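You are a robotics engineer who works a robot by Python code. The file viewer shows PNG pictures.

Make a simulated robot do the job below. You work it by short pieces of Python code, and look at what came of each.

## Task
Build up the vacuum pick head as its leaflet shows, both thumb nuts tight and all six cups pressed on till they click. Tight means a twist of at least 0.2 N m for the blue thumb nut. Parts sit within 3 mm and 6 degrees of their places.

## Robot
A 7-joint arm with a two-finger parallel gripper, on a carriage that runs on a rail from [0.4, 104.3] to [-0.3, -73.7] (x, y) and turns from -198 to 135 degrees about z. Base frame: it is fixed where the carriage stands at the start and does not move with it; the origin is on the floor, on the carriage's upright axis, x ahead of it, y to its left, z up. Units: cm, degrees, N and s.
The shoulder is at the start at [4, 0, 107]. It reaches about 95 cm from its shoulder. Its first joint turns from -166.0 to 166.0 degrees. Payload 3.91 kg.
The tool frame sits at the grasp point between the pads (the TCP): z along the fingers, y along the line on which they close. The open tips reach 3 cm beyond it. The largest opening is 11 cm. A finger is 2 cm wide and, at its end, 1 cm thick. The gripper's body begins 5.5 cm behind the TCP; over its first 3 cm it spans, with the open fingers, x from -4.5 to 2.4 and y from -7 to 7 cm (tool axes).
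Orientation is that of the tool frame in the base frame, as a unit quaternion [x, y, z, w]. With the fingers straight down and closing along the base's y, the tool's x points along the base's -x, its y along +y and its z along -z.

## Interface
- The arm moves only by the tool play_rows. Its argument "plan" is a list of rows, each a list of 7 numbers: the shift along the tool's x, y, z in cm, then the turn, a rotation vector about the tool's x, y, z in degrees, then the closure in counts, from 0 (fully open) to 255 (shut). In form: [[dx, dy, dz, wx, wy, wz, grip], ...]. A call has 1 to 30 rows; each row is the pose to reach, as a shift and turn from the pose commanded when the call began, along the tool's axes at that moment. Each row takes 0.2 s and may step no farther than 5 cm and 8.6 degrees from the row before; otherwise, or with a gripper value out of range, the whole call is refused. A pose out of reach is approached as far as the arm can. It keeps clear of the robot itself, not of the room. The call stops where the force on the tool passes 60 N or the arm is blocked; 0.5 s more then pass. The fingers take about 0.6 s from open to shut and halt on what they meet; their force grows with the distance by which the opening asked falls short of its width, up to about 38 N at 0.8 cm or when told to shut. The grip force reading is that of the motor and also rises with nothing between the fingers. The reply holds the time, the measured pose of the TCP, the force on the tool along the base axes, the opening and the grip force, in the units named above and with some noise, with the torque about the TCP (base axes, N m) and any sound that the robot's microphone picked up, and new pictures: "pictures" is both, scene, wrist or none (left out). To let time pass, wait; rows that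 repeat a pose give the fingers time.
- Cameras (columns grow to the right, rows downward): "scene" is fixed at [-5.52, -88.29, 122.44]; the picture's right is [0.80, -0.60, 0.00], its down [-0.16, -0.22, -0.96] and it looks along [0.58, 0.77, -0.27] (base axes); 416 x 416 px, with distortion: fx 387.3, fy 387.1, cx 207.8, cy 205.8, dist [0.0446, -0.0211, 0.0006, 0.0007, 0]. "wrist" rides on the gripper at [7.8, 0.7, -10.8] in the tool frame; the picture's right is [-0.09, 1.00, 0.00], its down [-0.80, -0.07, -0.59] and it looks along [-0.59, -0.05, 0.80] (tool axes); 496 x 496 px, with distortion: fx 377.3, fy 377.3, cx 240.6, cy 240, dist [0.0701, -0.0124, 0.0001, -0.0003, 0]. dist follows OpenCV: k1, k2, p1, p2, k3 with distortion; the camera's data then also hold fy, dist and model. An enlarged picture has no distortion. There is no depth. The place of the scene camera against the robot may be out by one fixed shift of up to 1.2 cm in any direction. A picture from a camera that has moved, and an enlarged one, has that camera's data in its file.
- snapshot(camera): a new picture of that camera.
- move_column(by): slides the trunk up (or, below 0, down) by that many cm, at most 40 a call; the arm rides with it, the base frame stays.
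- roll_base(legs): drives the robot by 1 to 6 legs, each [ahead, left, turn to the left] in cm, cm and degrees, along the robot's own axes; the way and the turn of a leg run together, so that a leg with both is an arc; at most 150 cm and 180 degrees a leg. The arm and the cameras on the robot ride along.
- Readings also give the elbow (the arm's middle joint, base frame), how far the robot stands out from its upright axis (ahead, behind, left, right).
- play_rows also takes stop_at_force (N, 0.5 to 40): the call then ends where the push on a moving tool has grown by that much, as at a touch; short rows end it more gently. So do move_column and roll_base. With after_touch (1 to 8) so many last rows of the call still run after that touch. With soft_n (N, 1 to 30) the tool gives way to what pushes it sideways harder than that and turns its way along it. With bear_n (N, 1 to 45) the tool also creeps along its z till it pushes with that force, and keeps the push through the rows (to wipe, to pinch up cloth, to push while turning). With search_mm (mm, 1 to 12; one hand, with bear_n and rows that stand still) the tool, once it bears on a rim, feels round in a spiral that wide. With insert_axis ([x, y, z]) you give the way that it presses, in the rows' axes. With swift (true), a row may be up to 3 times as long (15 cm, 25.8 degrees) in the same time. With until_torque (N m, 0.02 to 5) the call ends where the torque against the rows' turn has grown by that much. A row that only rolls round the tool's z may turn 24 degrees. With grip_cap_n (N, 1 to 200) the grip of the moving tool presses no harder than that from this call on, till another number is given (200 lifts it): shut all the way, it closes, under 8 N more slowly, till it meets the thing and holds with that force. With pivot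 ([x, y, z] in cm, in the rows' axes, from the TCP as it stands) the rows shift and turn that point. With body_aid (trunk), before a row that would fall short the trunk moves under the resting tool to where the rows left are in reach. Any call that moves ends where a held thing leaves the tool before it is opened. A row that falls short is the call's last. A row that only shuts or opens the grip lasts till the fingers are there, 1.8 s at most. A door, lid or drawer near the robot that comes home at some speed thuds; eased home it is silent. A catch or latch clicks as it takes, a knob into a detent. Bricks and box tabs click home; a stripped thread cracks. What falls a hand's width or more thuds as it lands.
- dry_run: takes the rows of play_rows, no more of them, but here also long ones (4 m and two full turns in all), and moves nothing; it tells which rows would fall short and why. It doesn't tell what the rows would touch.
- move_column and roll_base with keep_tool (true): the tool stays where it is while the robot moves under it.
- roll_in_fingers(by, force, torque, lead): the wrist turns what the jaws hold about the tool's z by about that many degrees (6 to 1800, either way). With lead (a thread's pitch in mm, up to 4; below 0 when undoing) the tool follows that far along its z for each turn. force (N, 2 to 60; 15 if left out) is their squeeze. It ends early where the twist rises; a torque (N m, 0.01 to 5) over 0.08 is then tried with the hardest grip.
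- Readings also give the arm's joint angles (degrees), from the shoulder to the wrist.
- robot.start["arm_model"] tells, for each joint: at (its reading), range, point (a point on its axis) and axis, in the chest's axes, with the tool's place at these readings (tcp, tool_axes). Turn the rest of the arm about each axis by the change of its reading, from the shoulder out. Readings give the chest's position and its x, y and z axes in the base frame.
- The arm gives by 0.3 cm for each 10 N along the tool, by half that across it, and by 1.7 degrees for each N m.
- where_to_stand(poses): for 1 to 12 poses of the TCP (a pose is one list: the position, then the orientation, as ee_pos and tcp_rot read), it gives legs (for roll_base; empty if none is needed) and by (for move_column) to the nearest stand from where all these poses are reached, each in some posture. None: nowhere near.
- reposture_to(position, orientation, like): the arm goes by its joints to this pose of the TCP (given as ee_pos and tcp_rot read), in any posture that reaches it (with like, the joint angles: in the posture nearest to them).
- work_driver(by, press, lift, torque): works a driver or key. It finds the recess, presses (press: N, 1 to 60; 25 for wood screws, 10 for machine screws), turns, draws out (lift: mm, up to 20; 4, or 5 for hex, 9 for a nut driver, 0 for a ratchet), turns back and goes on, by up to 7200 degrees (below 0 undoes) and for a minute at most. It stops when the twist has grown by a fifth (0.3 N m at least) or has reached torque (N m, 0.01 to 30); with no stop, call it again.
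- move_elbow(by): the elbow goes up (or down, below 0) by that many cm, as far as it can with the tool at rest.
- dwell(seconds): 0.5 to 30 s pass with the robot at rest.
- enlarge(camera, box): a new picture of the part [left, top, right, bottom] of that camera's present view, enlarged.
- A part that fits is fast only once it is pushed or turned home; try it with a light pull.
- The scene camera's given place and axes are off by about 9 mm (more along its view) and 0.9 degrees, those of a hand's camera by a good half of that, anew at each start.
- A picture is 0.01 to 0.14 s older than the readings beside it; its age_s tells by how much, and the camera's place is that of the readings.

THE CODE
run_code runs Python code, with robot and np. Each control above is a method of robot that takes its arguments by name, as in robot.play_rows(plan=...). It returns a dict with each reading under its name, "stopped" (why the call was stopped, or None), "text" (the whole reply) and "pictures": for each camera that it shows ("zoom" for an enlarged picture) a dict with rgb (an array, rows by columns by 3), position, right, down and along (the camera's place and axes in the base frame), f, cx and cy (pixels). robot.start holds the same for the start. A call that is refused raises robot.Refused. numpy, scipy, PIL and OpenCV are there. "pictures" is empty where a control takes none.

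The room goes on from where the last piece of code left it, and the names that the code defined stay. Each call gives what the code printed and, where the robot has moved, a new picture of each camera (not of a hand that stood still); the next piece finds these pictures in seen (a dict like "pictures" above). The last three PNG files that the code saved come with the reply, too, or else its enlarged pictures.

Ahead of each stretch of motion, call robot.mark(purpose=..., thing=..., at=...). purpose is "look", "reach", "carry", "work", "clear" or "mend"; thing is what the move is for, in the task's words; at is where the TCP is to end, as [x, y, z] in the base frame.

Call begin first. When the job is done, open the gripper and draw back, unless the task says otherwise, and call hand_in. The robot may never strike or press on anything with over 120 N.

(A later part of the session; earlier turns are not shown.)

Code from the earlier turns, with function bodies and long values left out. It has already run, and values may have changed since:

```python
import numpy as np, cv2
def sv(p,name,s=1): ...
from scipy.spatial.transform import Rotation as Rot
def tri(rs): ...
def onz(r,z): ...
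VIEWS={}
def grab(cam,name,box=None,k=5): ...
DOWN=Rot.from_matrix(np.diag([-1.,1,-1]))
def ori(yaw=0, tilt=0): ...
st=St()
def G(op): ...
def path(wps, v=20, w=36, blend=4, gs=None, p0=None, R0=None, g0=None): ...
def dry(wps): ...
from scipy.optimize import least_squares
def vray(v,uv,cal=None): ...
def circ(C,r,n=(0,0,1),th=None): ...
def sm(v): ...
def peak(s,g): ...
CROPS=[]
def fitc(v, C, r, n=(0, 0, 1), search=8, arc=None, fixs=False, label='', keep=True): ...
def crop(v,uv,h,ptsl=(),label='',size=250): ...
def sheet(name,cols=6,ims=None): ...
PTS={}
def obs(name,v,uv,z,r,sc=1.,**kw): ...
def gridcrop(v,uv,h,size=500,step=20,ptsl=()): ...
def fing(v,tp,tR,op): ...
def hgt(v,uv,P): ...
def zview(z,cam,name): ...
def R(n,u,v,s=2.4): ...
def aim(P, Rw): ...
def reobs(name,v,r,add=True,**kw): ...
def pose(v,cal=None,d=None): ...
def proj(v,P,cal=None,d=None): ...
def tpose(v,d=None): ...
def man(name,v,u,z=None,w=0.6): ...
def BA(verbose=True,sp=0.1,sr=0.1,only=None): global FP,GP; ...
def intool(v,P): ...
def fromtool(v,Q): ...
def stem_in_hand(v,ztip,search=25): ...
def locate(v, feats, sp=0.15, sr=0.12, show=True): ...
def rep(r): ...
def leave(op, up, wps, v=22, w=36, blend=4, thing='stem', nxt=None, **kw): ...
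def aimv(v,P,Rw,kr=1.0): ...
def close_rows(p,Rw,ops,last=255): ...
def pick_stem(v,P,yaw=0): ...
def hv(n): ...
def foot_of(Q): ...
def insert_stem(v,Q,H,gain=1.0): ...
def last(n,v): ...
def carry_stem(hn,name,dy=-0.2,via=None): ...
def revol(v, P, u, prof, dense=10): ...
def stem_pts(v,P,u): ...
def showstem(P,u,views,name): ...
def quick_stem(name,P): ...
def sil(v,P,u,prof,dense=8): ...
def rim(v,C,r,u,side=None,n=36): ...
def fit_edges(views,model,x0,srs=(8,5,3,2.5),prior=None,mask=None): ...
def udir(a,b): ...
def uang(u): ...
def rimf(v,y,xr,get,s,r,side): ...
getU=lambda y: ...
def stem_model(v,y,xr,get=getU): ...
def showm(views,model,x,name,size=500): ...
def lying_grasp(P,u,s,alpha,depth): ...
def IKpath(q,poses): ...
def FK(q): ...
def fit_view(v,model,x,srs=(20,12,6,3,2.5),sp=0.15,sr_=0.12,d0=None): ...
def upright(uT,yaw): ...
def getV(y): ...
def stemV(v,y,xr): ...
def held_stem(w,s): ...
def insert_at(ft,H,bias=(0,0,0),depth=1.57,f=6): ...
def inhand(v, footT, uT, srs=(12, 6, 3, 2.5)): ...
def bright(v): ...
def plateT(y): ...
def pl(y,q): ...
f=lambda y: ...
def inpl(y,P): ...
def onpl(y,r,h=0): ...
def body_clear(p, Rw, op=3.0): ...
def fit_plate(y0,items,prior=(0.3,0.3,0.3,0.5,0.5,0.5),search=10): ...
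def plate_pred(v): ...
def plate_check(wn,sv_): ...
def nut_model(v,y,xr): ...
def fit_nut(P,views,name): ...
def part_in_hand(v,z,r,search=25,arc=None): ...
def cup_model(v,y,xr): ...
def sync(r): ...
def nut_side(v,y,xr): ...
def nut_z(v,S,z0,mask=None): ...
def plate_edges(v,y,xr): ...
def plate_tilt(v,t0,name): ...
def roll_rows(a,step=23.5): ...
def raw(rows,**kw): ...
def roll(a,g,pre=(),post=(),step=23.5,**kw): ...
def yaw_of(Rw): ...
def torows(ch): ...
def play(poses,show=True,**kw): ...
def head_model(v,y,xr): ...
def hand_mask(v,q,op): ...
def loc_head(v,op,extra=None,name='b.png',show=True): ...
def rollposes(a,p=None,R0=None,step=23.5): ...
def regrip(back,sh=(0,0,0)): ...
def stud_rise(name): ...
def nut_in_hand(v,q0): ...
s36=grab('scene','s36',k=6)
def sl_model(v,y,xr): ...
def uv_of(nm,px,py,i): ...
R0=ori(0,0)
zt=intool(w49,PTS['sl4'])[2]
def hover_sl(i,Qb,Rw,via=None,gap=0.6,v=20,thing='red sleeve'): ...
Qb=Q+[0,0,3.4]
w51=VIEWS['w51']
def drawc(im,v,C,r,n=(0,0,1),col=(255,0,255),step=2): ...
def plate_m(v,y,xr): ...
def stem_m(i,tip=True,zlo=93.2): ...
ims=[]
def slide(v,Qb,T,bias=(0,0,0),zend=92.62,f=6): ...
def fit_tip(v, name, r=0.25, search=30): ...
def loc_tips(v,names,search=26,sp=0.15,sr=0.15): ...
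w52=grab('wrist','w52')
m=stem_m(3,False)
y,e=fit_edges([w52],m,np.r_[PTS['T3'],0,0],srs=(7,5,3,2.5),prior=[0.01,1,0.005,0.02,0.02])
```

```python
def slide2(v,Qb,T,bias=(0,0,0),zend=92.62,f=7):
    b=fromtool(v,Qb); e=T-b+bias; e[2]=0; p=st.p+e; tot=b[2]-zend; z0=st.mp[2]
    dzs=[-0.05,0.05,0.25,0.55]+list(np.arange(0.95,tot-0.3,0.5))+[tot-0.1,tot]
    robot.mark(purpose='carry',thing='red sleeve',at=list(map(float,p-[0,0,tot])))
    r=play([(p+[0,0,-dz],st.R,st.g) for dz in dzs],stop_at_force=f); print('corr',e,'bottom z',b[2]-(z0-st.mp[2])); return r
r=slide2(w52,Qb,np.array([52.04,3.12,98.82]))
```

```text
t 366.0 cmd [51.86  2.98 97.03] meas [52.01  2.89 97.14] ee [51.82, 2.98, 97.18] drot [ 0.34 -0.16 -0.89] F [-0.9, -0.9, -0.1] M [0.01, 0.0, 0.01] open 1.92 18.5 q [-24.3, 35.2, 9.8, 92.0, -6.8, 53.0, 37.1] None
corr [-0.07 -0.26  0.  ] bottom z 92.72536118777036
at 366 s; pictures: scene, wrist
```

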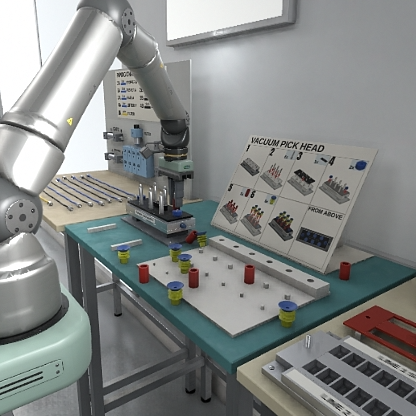

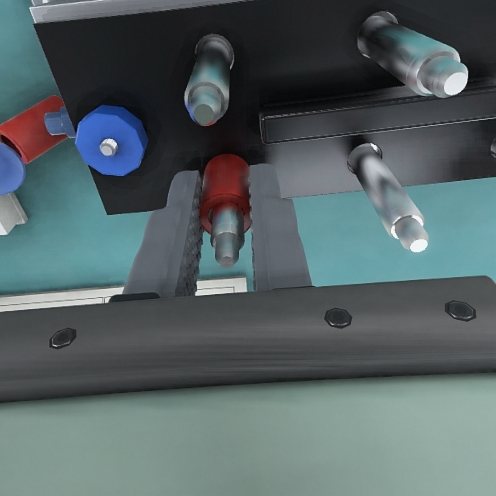

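```python
def next_pick(C,Rw,op=3.6,dz=1.2,up=6.6,via=None,thing='red sleeve',prev='red sleeve',rel=3.3,hov=7.0,v=22):
    gp=np.array(C,float)-Rw.apply([0,0,dz])
    robot.mark(purpose='clear',thing=prev,at=list(map(float,st.p+[0,0,up])))
    play([(st.p,st.R,G(rel))],show=False)
    P=path([(st.p+[0,0,up],st.R,G(rel))]+(via or [])+[(gp-Rw.apply([0,0,hov]),Rw,G(op)),(gp,Rw,G(op))],v=v,blend=2.5)
    print('clear',min(body_clear(p,r,rel) for p,r,g in P),len(P))
    robot.mark(purpose='reach',thing=thing,at=list(map(float,gp)))
    return play(P)
def grip_sl(name,nm):
    v=grab('wrist',nm,box=[150,130,300,280]); zt=intool(v,PTS[name])[2]; CROPS.clear(); Q=part_in_hand(v,zt,0.66,search=45)
    if abs(Q[1])>0.45 or abs(Q[0])>0.55: print('off centre'); sheet('b.png'); return None
    play(close_rows(st.p,st.R,[2.7,2.2],last=G(1.5)))
    v=grab('wrist',nm+'c',box=[150,130,300,280]); Q=part_in_hand(v,zt,0.66,search=45); sheet('b.png'); return Q
w53=grab('wrist','w53')
P=path([(st.p+[0,0,7.2],st.R,G(3.3)),(PTS['sl3']+[0,0,8.2],R0,G(3.6)),(PTS['sl3']+[0,0,1.2],R0,G(3.6))],v=22,blend=2.5)
print([ (np.round(p,1).tolist(),body_clear(p,r,3.3)) for p,r,g in P[:7]])
next_pick(PTS['sl3'],R0,up=7.2,via=[(st.p+[-0.8,-5,7.0],R0,G(3.6))])
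Q=grip_sl('sl3','w54')
```

```text
[([51.9, 3.0, 97.8], np.float64(0.89)), ([51.9, 3.0, 100.3], np.float64(0.89)), ([51.8, 2.4, 103.5], np.float64(1.29)), ([51.3, -1.0, 103.6], np.float64(1.65)), ([50.7, -5.0, 102.9], np.float64(4.92)), ([50.2, -9.0, 102.3], np.float64(8.84)), ([49.6, -12.9, 101.6], np.float64(12.6))]
clear 0.89 15
t 370.1 cmd [ 46.82 -33.06  91.31] meas [ 46.06 -32.8   91.35] ee [45.93, -32.78, 91.27] drot [ 0.29 -0.1  -0.78] F [1.0, -0.1, -0.6] M [0.0, 0.03, -0.02] open 3.56 0.0 q [10.4, 25.5, 1.4, 121.4, -0.5, 33.1, -8.1] None
in hand [-0.33 -0.09  1.24] 0.657 0.91
t 371.0 cmd [ 46.82 -33.06  91.31] meas [ 46.06 -32.8   91.35] ee [45.93, -32.78, 91.28] drot [ 0.29 -0.11 -0.77] F [-0.1, 0.1, 0.4] M [0.0, 0.0, 0.01] open 1.92 18.4 q [10.5, 25.5, 1.4, 121.4, -0.5, 33.1, -8.1] ['mean force: [0.18, -0.06, -0.04]']
in hand [-0.33  0.    1.24] 0.692 1.29
at 371 s; pictures: scene, wrist, b.png
```

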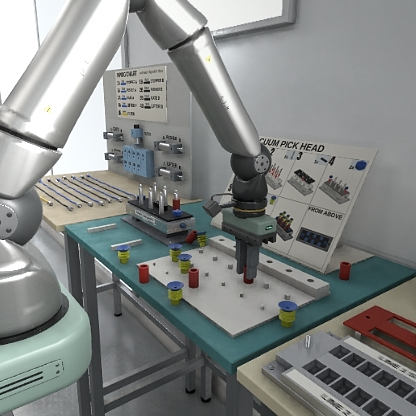

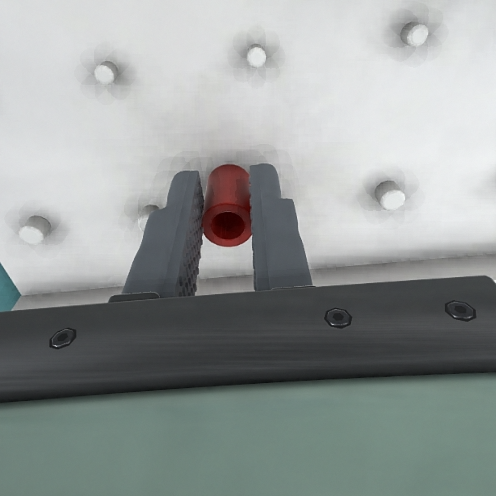

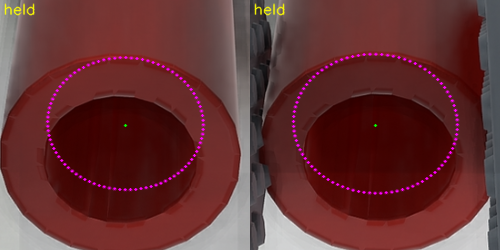

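```python
print((Rot.from_quat(st.r['tcp_rot'])*st.R.inv()).as_rotvec(degrees=True))
def held_sl(v,zt):
    best=None
    for x0 in (-0.6,-0.3,0,0.3,0.6):
        tp,tR=tpose(v); u,rr,e=fitc(v,fromtool(v,[x0,0,zt]),0.66,n=tR.apply([0,0,-1]),search=16,label='held')
        if best is None or e+abs(rr-0.661)*10<best[0]: best=(e+abs(rr-0.661)*10,u,rr,e,CROPS[-1])
        CROPS.pop()
    CROPS.append(best[4]); o,d=vray(v,best[1]); o=intool(v,o); d=tR.inv().apply(d); Q=o+d*(zt-o[2])/d[2]; print('in hand',Q,round(best[2],3),round(best[3],2)); return Q
v=VIEWS['w54c']; CROPS.clear(); Q=held_sl(v,1.24); sheet('b.png')
print(fromtool(v,Q),PTS['sl3'])
```

```text
[ 0.34 -0.11 -0.8 ]
in hand [-0.68 -0.    1.24] 0.662 0.23
[ 46.74 -32.81  90.11] [ 46.82 -33.06  90.11]
at 371 s; pictures: b.png
```

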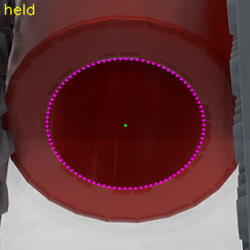

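```python
st.R=Rot.from_rotvec([0.32,-0.12,-0.82],degrees=True)*st.R; st.p=np.array([46.3,-32.95,91.2])
def hover_sl(i,Qb,Rw,via=None,gap=0.5,v=22,thing='red sleeve',drop=3.0):
    T=PTS['T%d'%i]; p=T+[0,0,gap]-Rw.apply(Qb)
    wps=(via or [])+[(p+[0,0,drop],Rw),(p,Rw)]
    robot.mark(purpose='carry',thing=thing,at=list(map(float,p)))
    P=path(wps,v=v,blend=2.5)
    X=np.array([PTS['T%d'%k] for k in range(6)]); mn=99
    for a,b in zip(P[:-1],P[1:]):
        for t in np.linspace(0,1,6):
            c=a[0]*(1-t)+b[0]*t+a[1].apply(Qb)
            if np.linalg.norm(X[:,:2]-c[:2],axis=1).min()<3.5: mn=min(mn,c[2]-98.85)
    print('least gap over stems',round(mn,2),len(P))
    assert mn>gap-0.1
    return play(P)
Qb=Q+[0,0,3.4]
hover_sl(2,Qb,R0,via=[(st.p+[0,0,6.5],R0),(np.array([46.5,-5,106.5]),R0)])
w55=grab('wrist','w55'); CROPS.clear(); loc_tips(w55,['T1','T4','T5',('stud1',0.198)]); Q=held_sl(w55,1.24); sheet('b.png'); sv(w55.img,'a.png',0.5)
```

```text
least gap over stems 0.47 16
t 374.6 cmd [ 46.59  15.17 103.96] meas [ 46.82  15.38 103.84] ee [46.69, 15.36, 103.52] drot [-0.23  0.16 -0.24] F [0.0, 0.6, -1.0] M [-0.02, -0.02, 0.04] open 1.92 18.4 q [-36.1, 36.4, 12.7, 78.8, -8.1, 65.9, 49.9] None
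w55 d [-0.12  0.07 -0.    0.18 -0.04 -0.09] true [ 46.69  15.45 103.84] rot [-0.05  0.12 -0.33] T1[-1.7 -0.2] T4[ 1.3 -0.7] T5[ 0.4 -0.1] stud1[0.1 1.3]
in hand [-0.68 -0.    1.24] 0.662 0.21
at 375 s; pictures: scene, wrist, b.png, a.png
```

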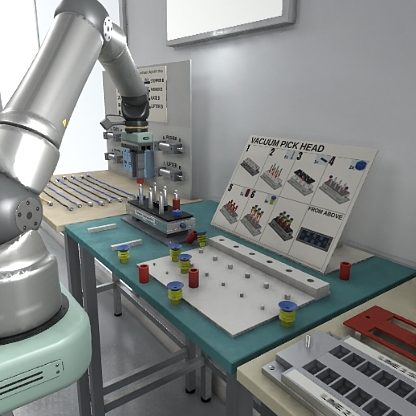

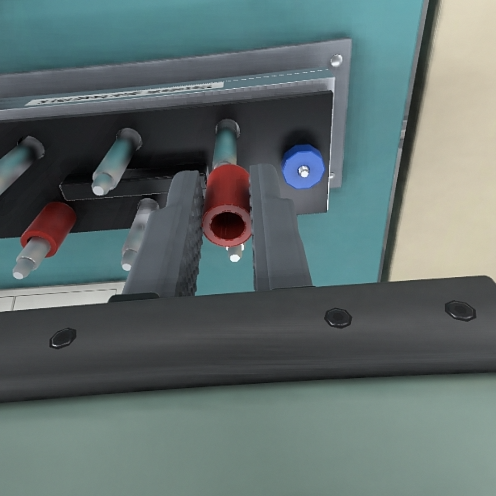

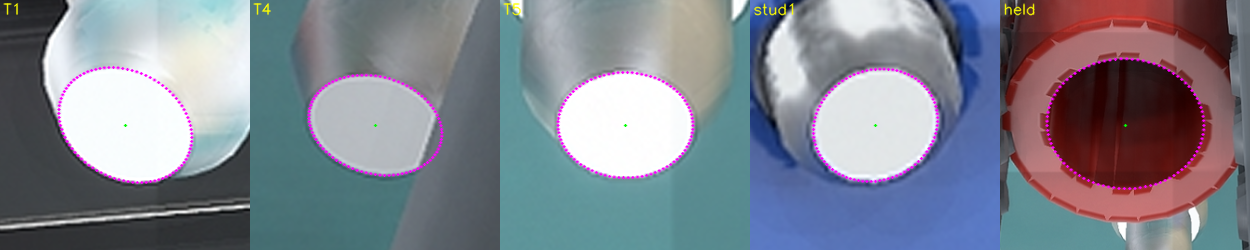

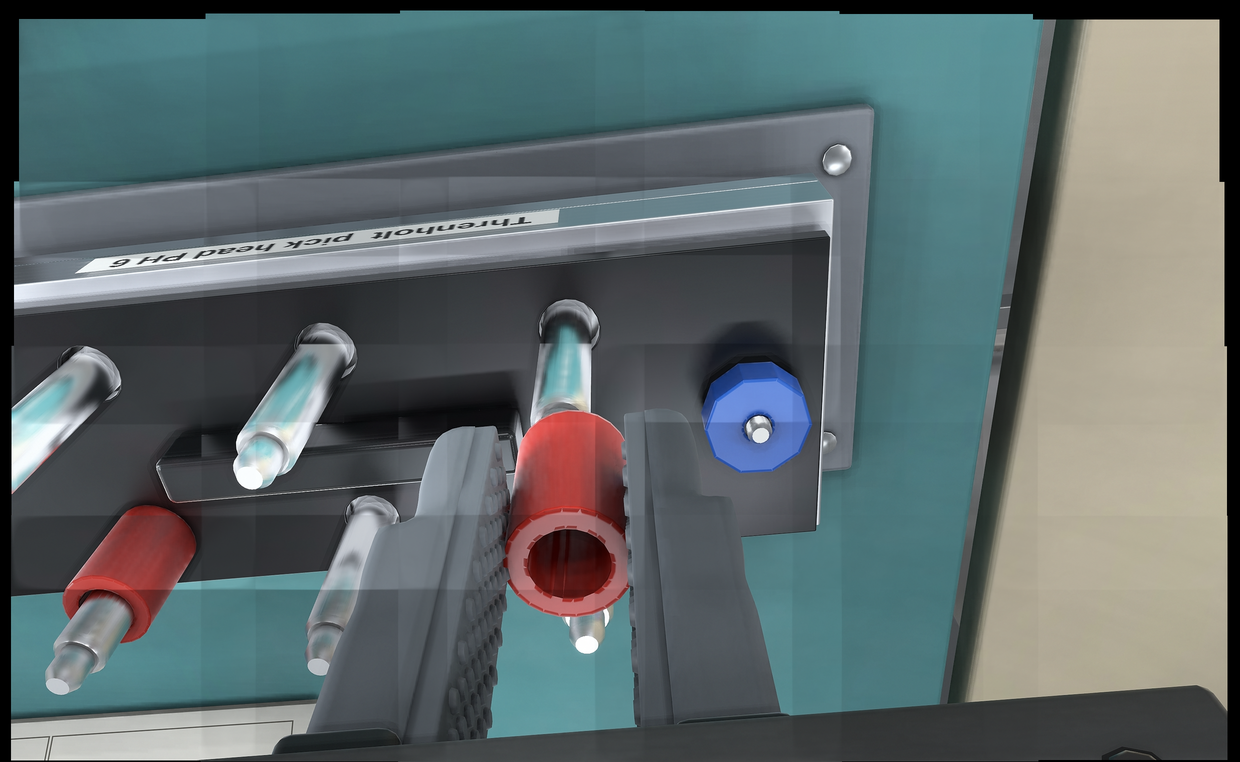

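```python
def stem_here(v,i):
    m=stem_m(i,False); y,e=fit_edges([v],m,np.r_[PTS['T%d'%i],0,0],srs=(8,5,3,2.5),prior=[0.01,1,0.005,0.02,0.02]); print('stem',np.round(y,3).tolist(),round(e,2))
    CROPS.append(crop(v,proj(v,y[:3]-[0,0,1.5]),130,[proj(v,m(v,y,y)[0]),proj(v,circ(y[:3]-[0,0,1.12],0.5))[::2]],str(i),250)); return y[:3]
CROPS.clear(); T=stem_here(w55,2); print(fromtool(w55,Qb)); sheet('b.png')
if abs(T[1]-PTS['T2'][1])<0.12: r=slide(w55,Qb,T,bias=(-0.03,0,0))
```

```text
stem [47.265, 15.159, 98.82, -0.158, 0.014] 0.15
[47.36 15.44 99.2 ]
t 376.6 cmd [ 46.47  14.89 102.31] meas [ 46.54  14.97 102.31] ee [46.31, 14.9, 102.17] drot [-0.13  0.14 -0.23] F [-0.5, -0.3, 0.8] M [0.01, -0.01, 0.0] open 1.92 18.5 q [-35.9, 36.3, 12.5, 81.2, -8.2, 63.6, 49.9] ["stopped in row 8: the force on the tool changed by as much as was asked; the commanded pose now lies on the row's line, as far along as the tool got"]
corr [-0.12 -0.28  0.  ] bottom z 97.66655196641737
at 377 s; pictures: scene, wrist, b.png
```

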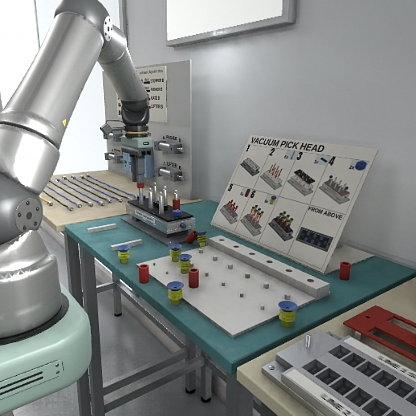

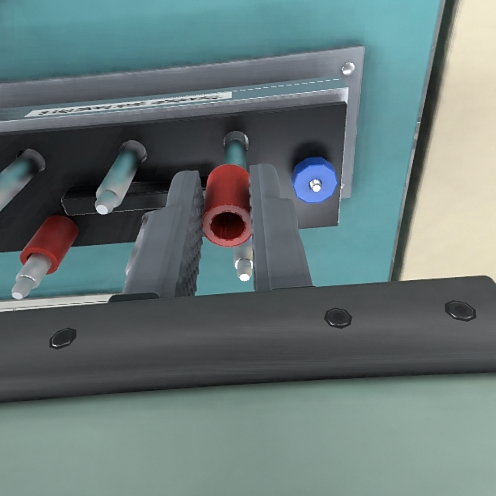

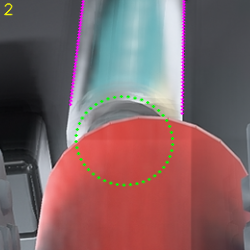

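```python
w56=grab('wrist','w56'); CROPS.clear(); loc_tips(w56,['T1','T3','T5',('stud1',0.198)]); Q=held_sl(w56,1.24); T=stem_here(w56,2); print(fromtool(w56,Qb)); sheet('b.png')
```

```text
w56 d [-0.13 -0.01  0.19  0.05 -0.08 -0.1 ] true [ 46.41  14.96 102.5 ] rot [-0.08  0.07 -0.33] T1[-0.6 -0.2] T5[ 0.6 -0.6] stud1[0.1 1. ]
in hand [-0.68 -0.    1.24] 0.662 0.21
stem [47.268, 15.16, 98.82, -0.155, 0.001] 0.07
[47.08 14.95 97.86]
at 377 s; pictures: b.png
```

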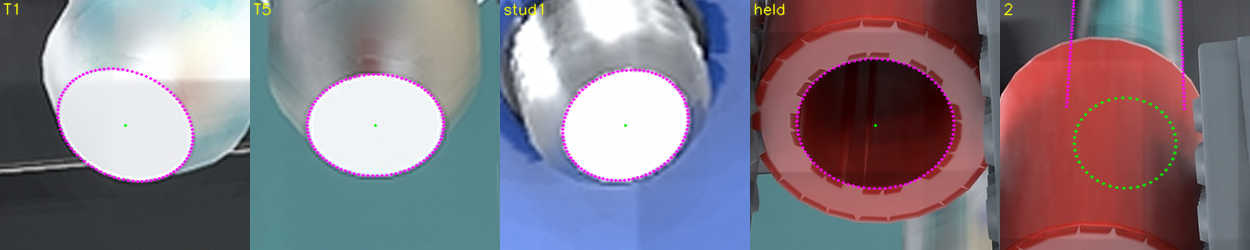

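```python
r=slide2(w56,Qb,T,zend=92.68)
w57=grab('wrist','w57'); CROPS.clear(); loc_tips(w57,['T1','T2','T5',('stud1',0.198)]); print(fromtool(w57,Qb), tpose(w57)[0]-st.p); sheet('b.png')
```

```text
t 379.7 cmd [46.65 15.1  97.13] meas [46.75 15.04 97.12] ee [46.46, 15.07, 97.02] drot [-0.09  0.12 -0.28] F [-0.2, 0.0, 1.6] M [0.02, 0.02, -0.01] open 1.92 18.9 q [-36.4, 40.0, 11.7, 83.5, -8.9, 57.5, 50.4] None
corr [0.18 0.21 0.  ] bottom z 92.67124134084348
w57 d [-0.13  0.1   0.16  0.01 -0.   -0.21] true [46.62 15.14 97.28] rot [-0.08  0.12 -0.48] T1[-0.3 -0.4] T2[0.5 0.4] stud1[-0.2 -0. ]
[47.29 15.12 92.64] [-0.03  0.03  0.15]
at 380 s; pictures: scene, wrist, b.png
```

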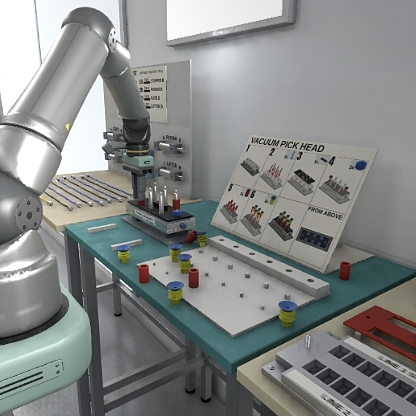

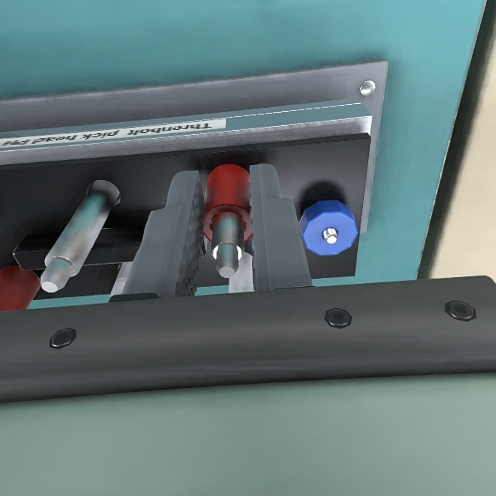

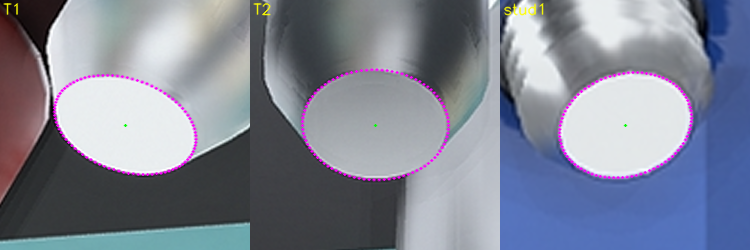

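```python
st.R=Rot.from_rotvec([-0.1,0.12,-0.28],degrees=True)*st.R; st.p=st.p+[-0.03,0.03,0.1]
for n,yw in [('sl1',0),('cup1',0),('cup5',0),('cup4',0),('sl5',40)]:
    print(n,dry([(st.p+[0,0,8],R0),(PTS[n]+[0,0,9],ori(yw)),(PTS[n]+[0,0,1],ori(yw))])[:200])
def grip_sl(name,nm):
    v=grab('wrist',nm,box=[150,130,300,280]); zt=intool(v,PTS[name])[2]; CROPS.clear()
    u,rr,e=fitc(v,PTS[name],0.66,search=30,label='open'); o,d=vray(v,u); o=intool(v,o); d=tpose(v)[1].inv().apply(d); Q=o+d*(zt-o[2])/d[2]; print('before',Q,round(rr,3),round(e,2))
    if abs(Q[1])>0.45 or abs(Q[0])>0.55 or e>0.6: print('off centre'); sheet('b.png'); return None
    play(close_rows(st.p,st.R,[2.7,2.2],last=G(1.5)))
    v=grab('wrist',nm+'c',box=[150,130,300,280]); Q=held_sl(v,zt); sheet('b.png'); return Q
next_pick(PTS['sl2'],R0,up=7.2,via=[(st.p+[-3.5,-3.5,7.1],R0,G(3.6))])
Q=grip_sl('sl2','w58')
```

```text
sl1 would fall short: row 3 (row 3: joint 4 at its end (1 is at the shoulder); short by 4.9 cm and 0.0 degrees; the last pose is in reach with the trunk moved by -5.0 cm; with body_aid the robot looks for
cup1 would fall short: row 3 (row 3: joint 4 at its end (1 is at the shoulder); short by 3.9 cm and 0.0 degrees; the last pose is in reach with the trunk moved by -5.0 cm; with body_aid the robot looks for
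cup5 every row is in reach
cup4 every row is in reach
sl5 every row is in reach
clear 1.01 17
t 384.2 cmd [ 36.55 -27.78  91.3 ] meas [ 36.72 -27.59  91.09] ee [36.49, -27.64, 91.01] drot [ 0.03 -0.02  0.15] F [-0.1, 0.2, -0.1] M [0.03, 0.02, 0.0] open 3.52 0.1 q [1.6, 16.0, -1.2, 139.1, 1.0, 24.8, -4.0] None
before [ 0.18 -0.13  0.99] 0.663 0.52
t 385.1 cmd [ 36.55 -27.78  91.3 ] meas [ 36.72 -27.59  91.09] ee [36.5, -27.65, 91.01] drot [ 0.03 -0.03  0.15] F [-0.7, -0.2, 0.0] M [-0.02, -0.07, -0.03] open 1.94 15.0 q [1.6, 16.0, -1.2, 139.1, 1.0, 24.8, -4.0] ['mean force: [-0.08, 0.02, 0.05]']
in hand [0.23 0.01 0.99] 0.65 0.76
at 385 s; pictures: scene, wrist, b.png
```

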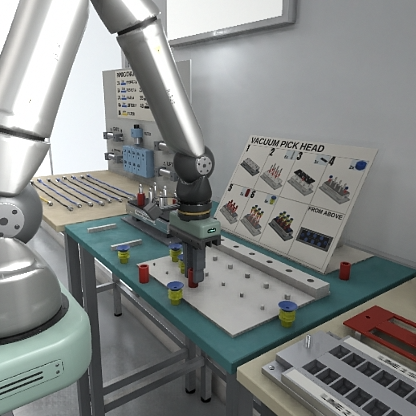

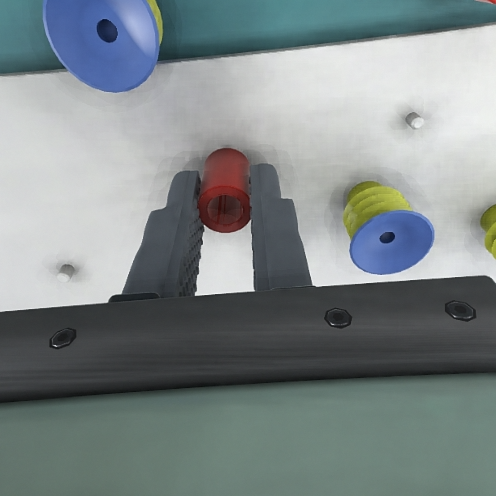

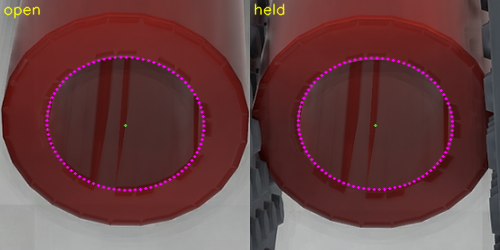

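```python
print(st.r['text'])
Q=np.array([0.2,0,0.99]); Qb=Q+[0,0,3.4]
hover_sl(5,Qb,R0,via=[(st.p+[0,0,6.5],R0),(np.array([44,-5,106.3]),R0)])
w59=grab('wrist','w59'); CROPS.clear(); loc_tips(w59,['T1','T2','T4',('stud1',0.198)]); Q=held_sl(w59,0.99); Qb=Q+[0,0,3.4]; T=stem_here(w59,5); print(fromtool(w59,Qb), tpose(w59)[0]-st.p); sheet('b.png')
```

```text
time_s: 385.1
ee_pos: [36.5, -27.65, 91.01]
tcp_rot: [-0.002, 1.0, 0.001, 0.001]
wrist_force: [-0.7, -0.2, 0.0]
mean force: [-0.08, 0.02, 0.05]
ft_torque: [-0.02, -0.07, -0.03]
opening: 1.94
finger_force: 15.0
joint angles: [1.6, 16.0, -1.2, 139.1, 1.0, 24.8, -4.0]
elbow: [18.11, -26.38, 142.7]
joints allow a turn about the tool's z of: [240.0, -230.0]
trunk travel left (down, up): [-51.6, 7.4]
robot x, y, heading: [-0.25, -26.33, 0.1]
stands out: [41.5, 20.9, 151.4, 68.7]
chest position: [-0.0, -26.06, 107.06]
chest axes: [[1.0, -0.0016, 0.0], [0.0016, 1.0, 0.0], [0.0, 0.0, 1.0]]
least gap over stems 0.47 16
t 388.8 cmd [ 52.27  15.16 103.71] meas [ 52.62  15.13 103.8 ] ee [52.46, 15.13, 103.49] drot [-0.02 -0.05  0.22] F [0.4, -0.2, -0.1] M [-0.02, -0.02, 0.0] open 1.93 18.9 q [-34.4, 42.8, 10.8, 67.2, -7.8, 70.6, 44.7] None
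w59 d [-0.13  0.06  0.02  0.07  0.04 -0.22] true [ 52.49  15.18 103.82] rot [ 0.05 -0.01 -0.  ] T1[-2.3 -0.4] T2[0.3 0.5] T4[ 2.4 -0.9] stud1[-0.   0.7]
in hand [0.21 0.   0.99] 0.66 0.29
stem [52.229, 15.105, 98.82, 0.293, -0.089] 0.1
[52.28 15.19 99.43] [0.22 0.03 0.11]
at 389 s; pictures: scene, wrist, b.png
```

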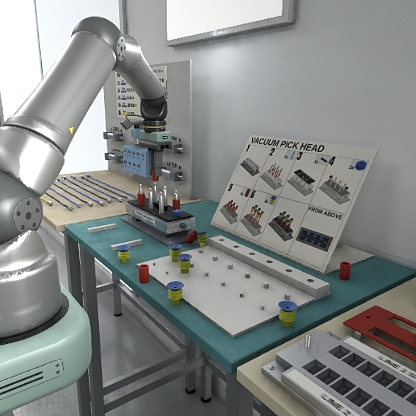

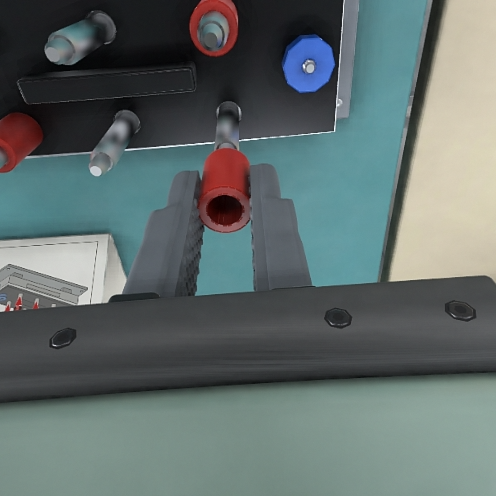

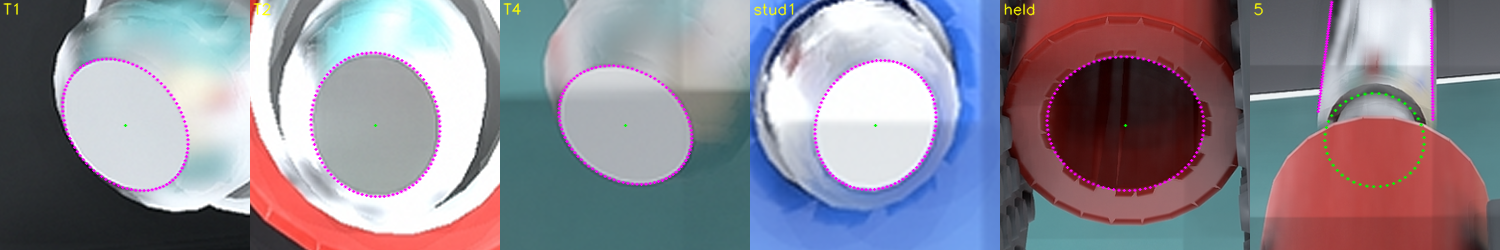

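```python
PTS['T5']=np.array([52.08,15.13,98.82])
r=slide(w59,Qb,PTS['T5'],bias=(0.11,0.0,0),zend=92.65)
w60=grab('wrist','w60'); CROPS.clear(); loc_tips(w60,['T1','T2','T4',('stud1',0.198)]); print(fromtool(w60,Qb), tpose(w60)[0]-st.p); sheet('b.png')
```

```text
t 392.3 cmd [52.18 15.1  96.93] meas [52.4  15.23 97.11] ee [52.24, 15.25, 96.84] drot [ 0.1  -0.13  0.24] F [0.9, 0.1, 2.2] M [0.0, -0.02, -0.02] open 1.92 18.6 q [-34.7, 46.2, 10.1, 72.1, -8.3, 62.3, 45.4] None
corr [-0.09 -0.06  0.  ] bottom z 92.7373412783993
skip T2 1.51
w60 d [-0.12 -0.01 -0.08  0.08 -0.03 -0.13] true [52.27 15.22 97.03] rot [ 0.18 -0.16  0.11] T4[-0.1 -0.2] stud1[0.1 0.2]
[52.08 15.23 92.64] [0.1  0.12 0.1 ]
at 392 s; pictures: scene, wrist, b.png
```

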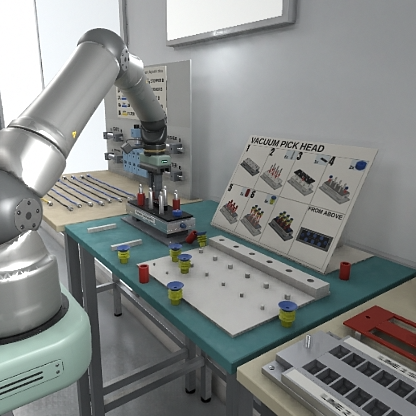

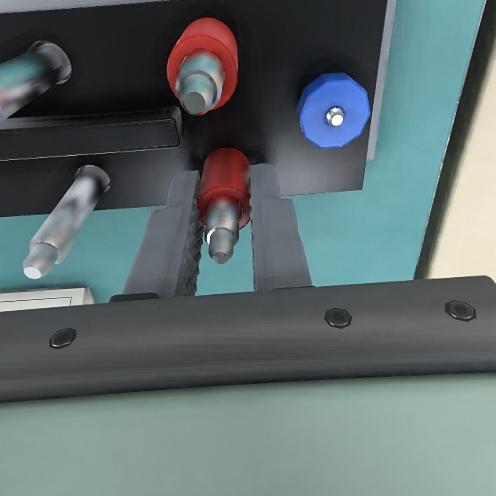

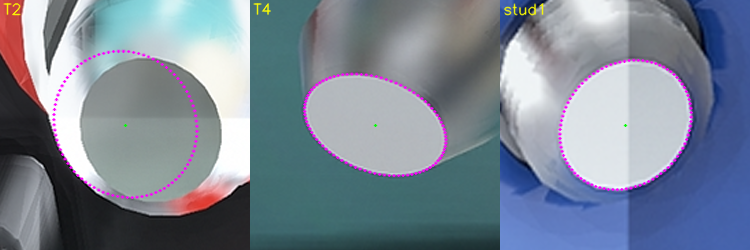

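```python
st.R=Rot.from_rotvec([0.04,-0.07,0.18],degrees=True)*st.R; st.p=st.p+[0.07,0.07,0.08]
LF=np.array([[63.66+0.6*h+0.013*(y+39),y,86.15+h] for h in np.arange(0,26,0.4) for y in np.arange(-39.2,3,0.4)])
def clear_to(X,p,Rw,op=3.6,full=True):
    boxes=[((-4.5 if full else -2.3,2.4),(-5.8,5.8),(-11,-5.5)),((-4.5,-2.3),(-2.2,2.2),(-11,-6)),((-5,5),(-5,5),(-30,-11)),((-1.15,1.15),(op/2,op/2+1.55),(-5.5,0.2)),((-1.15,1.15),(-op/2-1.55,-op/2),(-5.5,0.2)),((-1,1),(op/2,op/2+1.05),(0.2,3)),((-1,1),(-op/2-1.05,-op/2),(0.2,3)),((6,10.5),(-1.5,3),(-14,-9.5))]
    Xt=Rw.inv().apply(X-p); out=[]
    for b in boxes:
        b=np.array(b); out.append(np.linalg.norm(np.maximum(np.maximum(b[:,0]-Xt,Xt-b[:,1]),0),axis=1).min())
    return np.round(out,1)
print(ori(0,15).apply([0,0,1]))
for yw in (20,35,50,90):
    for tl in (0,-10,-15,10,15):
        Rw=ori(yw,tl); 
        if Rw.apply([0,0,1])[:2]@[np.cos(np.radians(yw)),np.sin(np.radians(yw))]<-1e-6: continue
        gp=PTS['sl5']-[0,0,0.8]-Rw.apply([0,0,2.0]); print(yw,tl,clear_to(LF,gp,Rw))
```

```text
[-0.26  0.   -0.97]
20 0 [ 0.6  0.8  2.8  0.6  4.8  0.5  4.9 11.6]
20 -10 [ 2.   2.4  5.1  1.   4.9  0.5  4.9 12.7]
20 -15 [ 2.8  3.1  6.3  1.2  5.   0.5  5.  13.1]
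35 0 [ 0.8  1.   2.8  1.3  4.3  0.6  4.5 12. ]
35 -10 [ 2.3  2.6  5.2  1.7  4.5  0.5  4.6 13.2]
35 -15 [ 3.1  3.4  6.3  1.9  4.6  0.5  4.7 13.6]
50 0 [ 0.8  1.   2.3  1.9  3.7  1.   4.  12. ]
50 -10 [ 2.3  2.6  4.7  2.2  4.1  0.9  4.2 13.4]
50 -15 [ 3.1  3.4  5.9  2.4  4.2  0.9  4.3 13.9]
90 0 [ 0.   1.9  2.1  3.2  2.3  2.6  2.6 10.4]
90 -10 [ 0.3  2.3  2.6  3.5  2.8  2.5  2.9 12. ]
90 -15 [ 1.1  2.7  3.2  3.6  2.9  2.4  3.  12.7]
at 392 s; pictures: none, as the robot has not moved
```

```python
Rg=ori(65,-12); C=PTS['sl5']-[0,0,0.8]; gp=C-Rg.apply([0,0,2.0]); print(clear_to(LF,gp,Rg,3.4))
wps=[(st.p+[0,0,7.2],st.R,G(3.3)),(st.p+[1.5,-5,7.3],ori(4,-1),G(3.4)),(gp-Rg.apply([0,0,8]),Rg,G(3.4)),(gp-Rg.apply([0,0,3.8]),Rg,G(3.4))]
P=path(wps,v=24,w=36,blend=2.5); print(len(P),min(body_clear(p,r,3.3) for p,r,g in P),min(clear_to(LF,p,r,3.4).min() for p,r,g in P))
q0=[float(a) for a in st.r['joint angles']] if 'joint angles' in st.r else None
print(list(st.r.keys()))
print(dry([a[:2] for a in wps]+[(gp,Rg)]))
```

```text
[ 2.2  2.4  4.2  2.7  3.6  1.6  3.7 13.4]
18 1.03 2.7
['stopped', 'text', 'time_s', 'ee_pos', 'tcp_rot', 'wrist_force', 'ft_torque', 'opening', 'finger_force', 'joint angles', 'elbow', "joints allow a turn about the tool's z of", 'trunk travel left (down, up)', 'robot x, y, heading', 'stands out', 'chest position', 'chest axes', 'pictures']
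every row is in reach
at 392 s; pictures: scene, wrist
```

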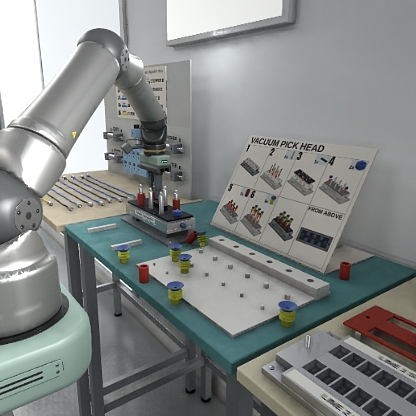

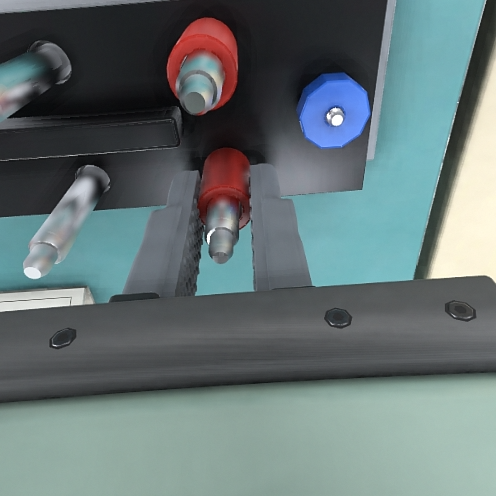

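```python
robot.mark(purpose='clear',thing='red sleeve',at=list(map(float,st.p+[0,0,7.2])))
play([(st.p,st.R,G(3.3))],show=False)
P=path(wps,v=24,w=36,blend=2.5)
robot.mark(purpose='reach',thing='red sleeve',at=list(map(float,gp)))
play(P)
w61=grab('wrist','w61'); CROPS.clear()
u,rr,e=fitc(w61,PTS['sl5'],0.66,search=45,label='sl5'); C5=onz(vray(w61,u),89.5); print(C5,rr,e, tri([vray(w61,u),vray(s36,proj(s36,PTS['sl5']))])); sheet('b.png'); sv(w61.img,'a.png',0.5)
```

```text
t 396.9 cmd [ 65.02 -43.76  94.37] meas [ 65.23 -43.92  94.27] ee [65.16, -44.02, 94.16] drot [-0.03  0.03  0.01] F [0.4, 0.8, -0.4] M [-0.01, -0.01, -0.01] open 3.3 0.0 q [34.3, 50.1, 24.8, 74.1, -8.1, 57.4, -78.9] None
[ 65.57 -42.61  89.5 ] 0.6664955205024156 0.16972576926386052 (array([ 65.58, -42.62,  89.48]), [0.02, 0.02])
at 397 s; pictures: scene, wrist, b.png, a.png
```

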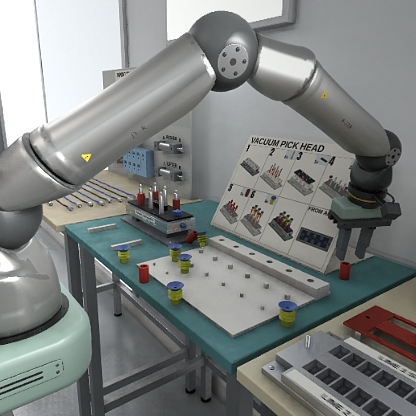

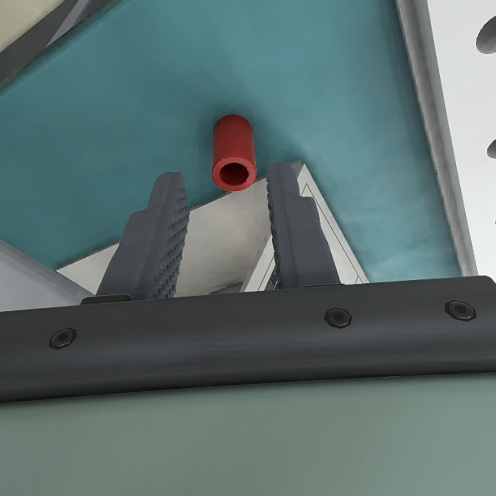

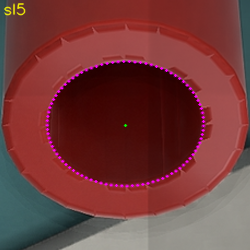

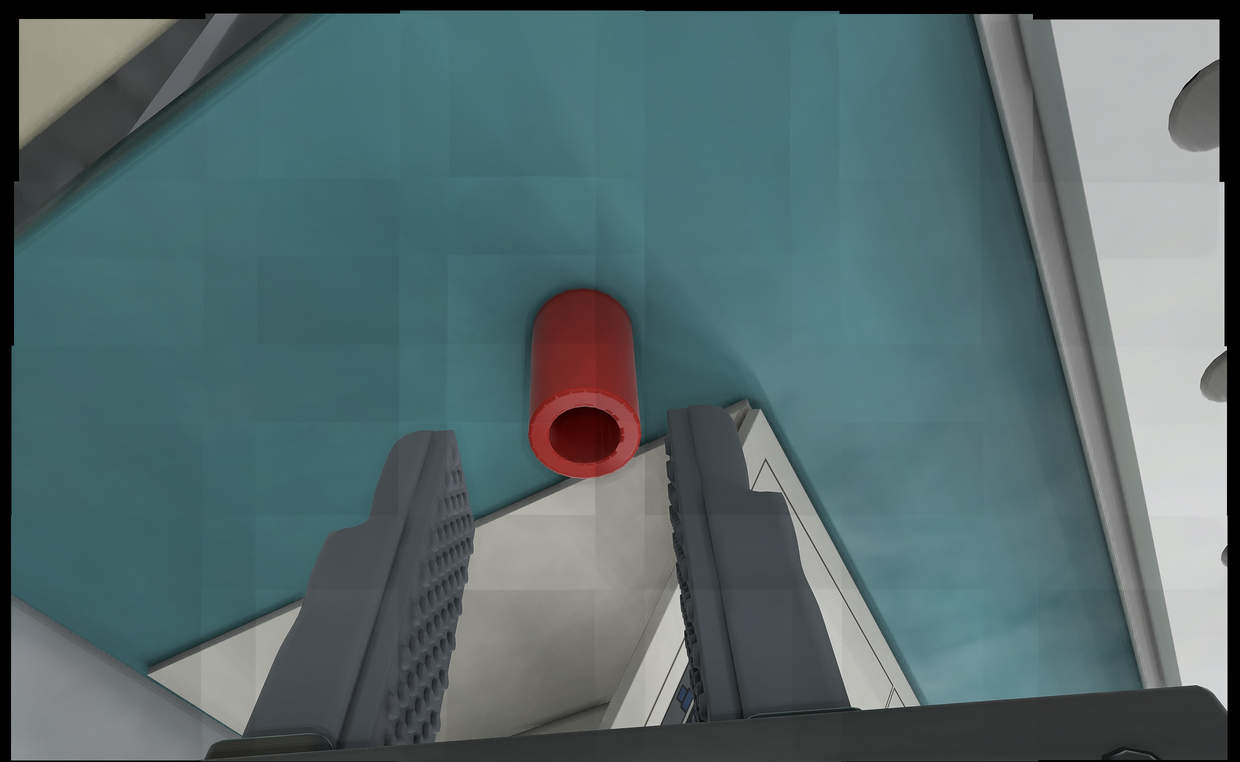

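```python
PTS['sl5']=np.array([65.57,-42.62,89.5])
gp=PTS['sl5']-[0,0,0.8]-Rg.apply([0,0,2.0])+0.6*(st.p-st.mp)
def top_in_hand(v,name,search=30,r=0.66):
    u,rr,e=fitc(v,PTS[name],r,search=search,label=name); Q=intool(v,onz(vray(v,u),PTS[name][2])); uT=tpose(v)[1].inv().apply([0,0,1]); print('top in hand',Q,uT,round(rr,3),round(e,2)); return Q,uT,u
robot.mark(purpose='reach',thing='red sleeve',at=list(map(float,gp)))
play(path([(gp,Rg)],v=10)+close_rows(gp,Rg,[3.4,2.7,2.2],last=G(1.5)))
w62=grab('wrist','w62',box=[150,130,300,280]); CROPS.clear(); Q,uT,u62=top_in_hand(w62,'sl5'); sheet('b.png')
```

```text
t 398.9 cmd [ 65.27 -42.9   90.72] meas [ 65.52 -42.85  90.63] ee [65.24, -42.93, 90.48] drot [0.01 0.02 0.13] F [0.1, -0.3, -0.1] M [-0.02, -0.03, -0.02] open 1.99 17.2 q [33.2, 52.8, 24.0, 75.2, -8.8, 53.4, -78.3] ['mean force: [0.1, 0.18, -0.22]']
top in hand [-0.18 -0.01  1.19] [-0.21  0.   -0.98] 0.661 0.26
at 399 s; pictures: scene, wrist, b.png
```

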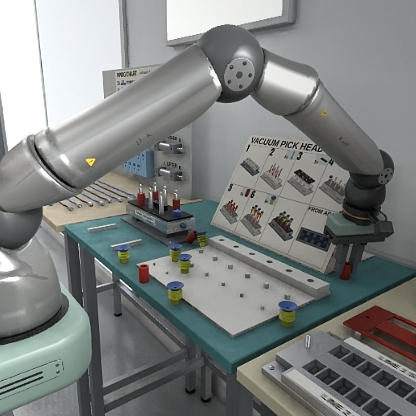

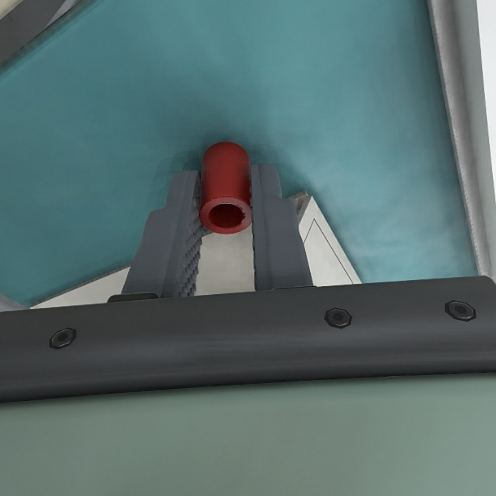

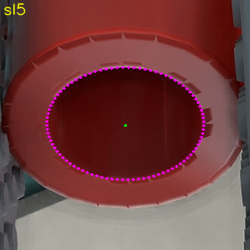

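```python
Qb=Q-3.4*uT; Rp=ori(0,-12); print(Rp.apply(uT))
PTS['T4']=np.array([52.06,9.16,98.82])
via=[(st.p-Rg.apply([0,0,6])+[0,0,0.5],Rg),(np.array([54.5,-8,106.5]),ori(12,-12))]
p=PTS['T4']+[0,0,0.5]-Rp.apply(Qb)
P=path(via+[(p+[0,0,3],Rp),(p,Rp)],v=22,blend=2.5); print(min(clear_to(LF,p,r,2.0).min() for p,r,g in P))
hover_sl(4,Qb,Rp,via=via)
w63=grab('wrist','w63'); CROPS.clear(); loc_tips(w63,['T0','T1','T2','T3','T5']); 
def check_hand(v,Q,uT,r=0.66):
    tp,tR=tpose(v); u,rr,e=fitc(v,fromtool(v,Q),r,n=tR.apply(uT),search=16,label='held'); print('held shift px',u-proj(v,fromtool(v,Q)),round(rr,3),round(e,2))
check_hand(w63,Q,uT); T=stem_here(w63,4); print(fromtool(w63,Qb), tpose(w63)[0]-st.p); sheet('b.png')
```

```text
[0. 0. 1.]
1.9
least gap over stems 0.47 18
t 403.0 cmd [ 51.63   9.17 103.85] meas [ 51.52   9.28 103.54] ee [51.57, 9.16, 103.37] drot [-0.22 -0.17  0.28] F [-0.7, 0.1, -0.4] M [-0.01, 0.0, 0.02] open 1.98 22.4 q [-31.2, 31.0, 11.5, 88.9, -17.5, 52.5, 49.9] None
w63 d [-0.   -0.04  0.1   0.11  0.08  0.06] true [ 51.51   9.25 103.64] rot [ -0.07 -12.09   0.35] T0[-0.3  0.7] T1[-1.3 -4. ] T2[2.  0.7] T3[2.7 0.2] T5[-2.7  0.4]
held shift px [-0.08 -0.49] 0.67 0.21
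stem [52.061, 9.121, 98.82, -0.083, -0.002] 0.21
[51.94  9.23 99.11] [-0.12  0.07 -0.21]
at 403 s; pictures: scene, wrist, b.png
```

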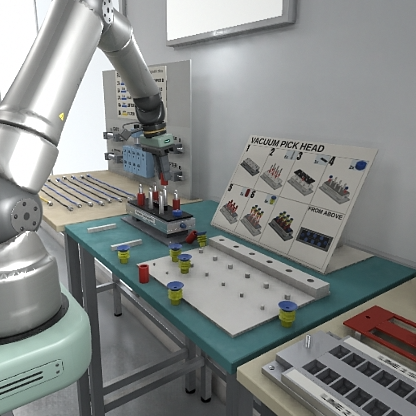

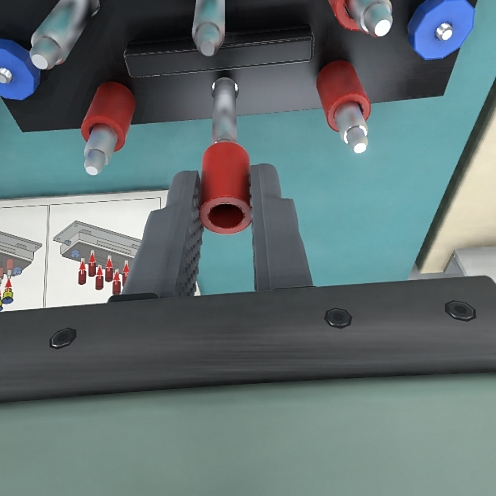

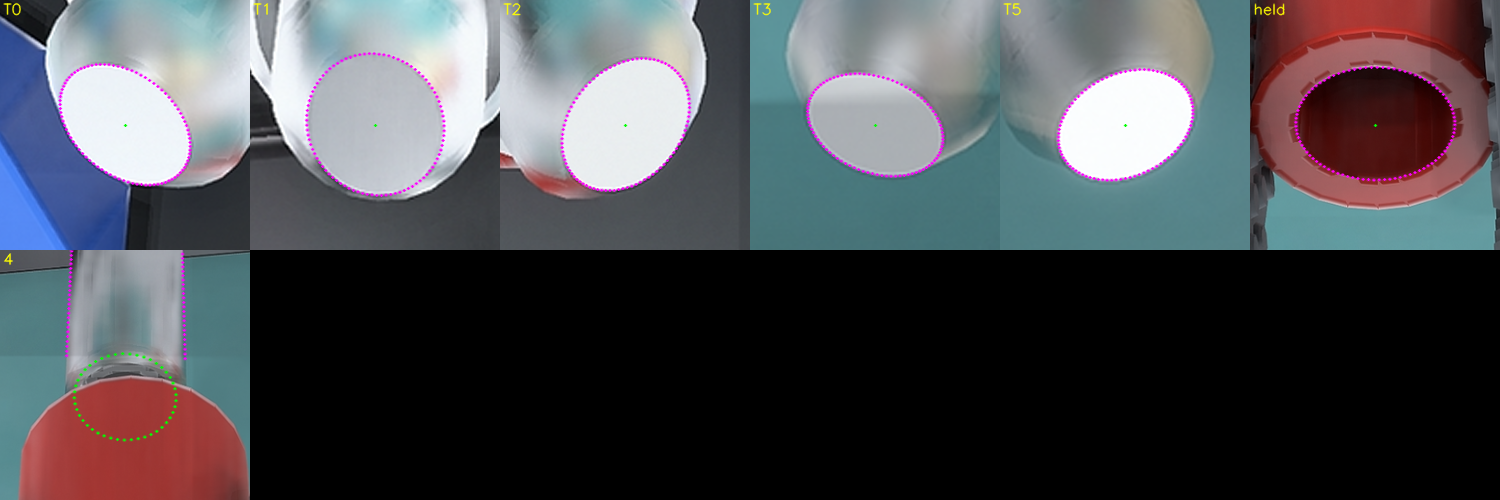

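```python
r=slide(w63,Qb,np.array([52.07,9.13,98.82]),bias=(-0.03,0.02,0),zend=92.65)
w64=grab('wrist','w64'); CROPS.clear(); loc_tips(w64,['T0','T1','T2','T3','T4','T5']); print(fromtool(w64,Qb), tpose(w64)[0]-st.p); sheet('b.png')
```

```text
t 406.7 cmd [51.73  9.09 97.39] meas [51.82  9.03 97.3 ] ee [51.61, 9.07, 97.09] drot [ 0.05 -0.16  0.39] F [-1.2, 2.6, 0.4] M [0.11, 0.0, 0.02] open 1.98 22.5 q [-31.9, 35.5, 9.9, 92.3, -19.1, 44.6, 51.8] None
corr [ 0.1  -0.08  0.  ] bottom z 92.86844994591289
skip T1 0.6
w64 d [-0.05  0.06 -0.04 -0.17 -0.01 -0.22] true [51.77  9.08 97.26] rot [ -0.1  -12.18   0.19] T2[ 0.7 -0.6] T3[0. 1.] T4[ 1.  -1.8] T5[-4.1  1.5]
[52.21  9.06 92.73] [ 0.04 -0.01 -0.13]
at 407 s; pictures: scene, wrist, b.png
```

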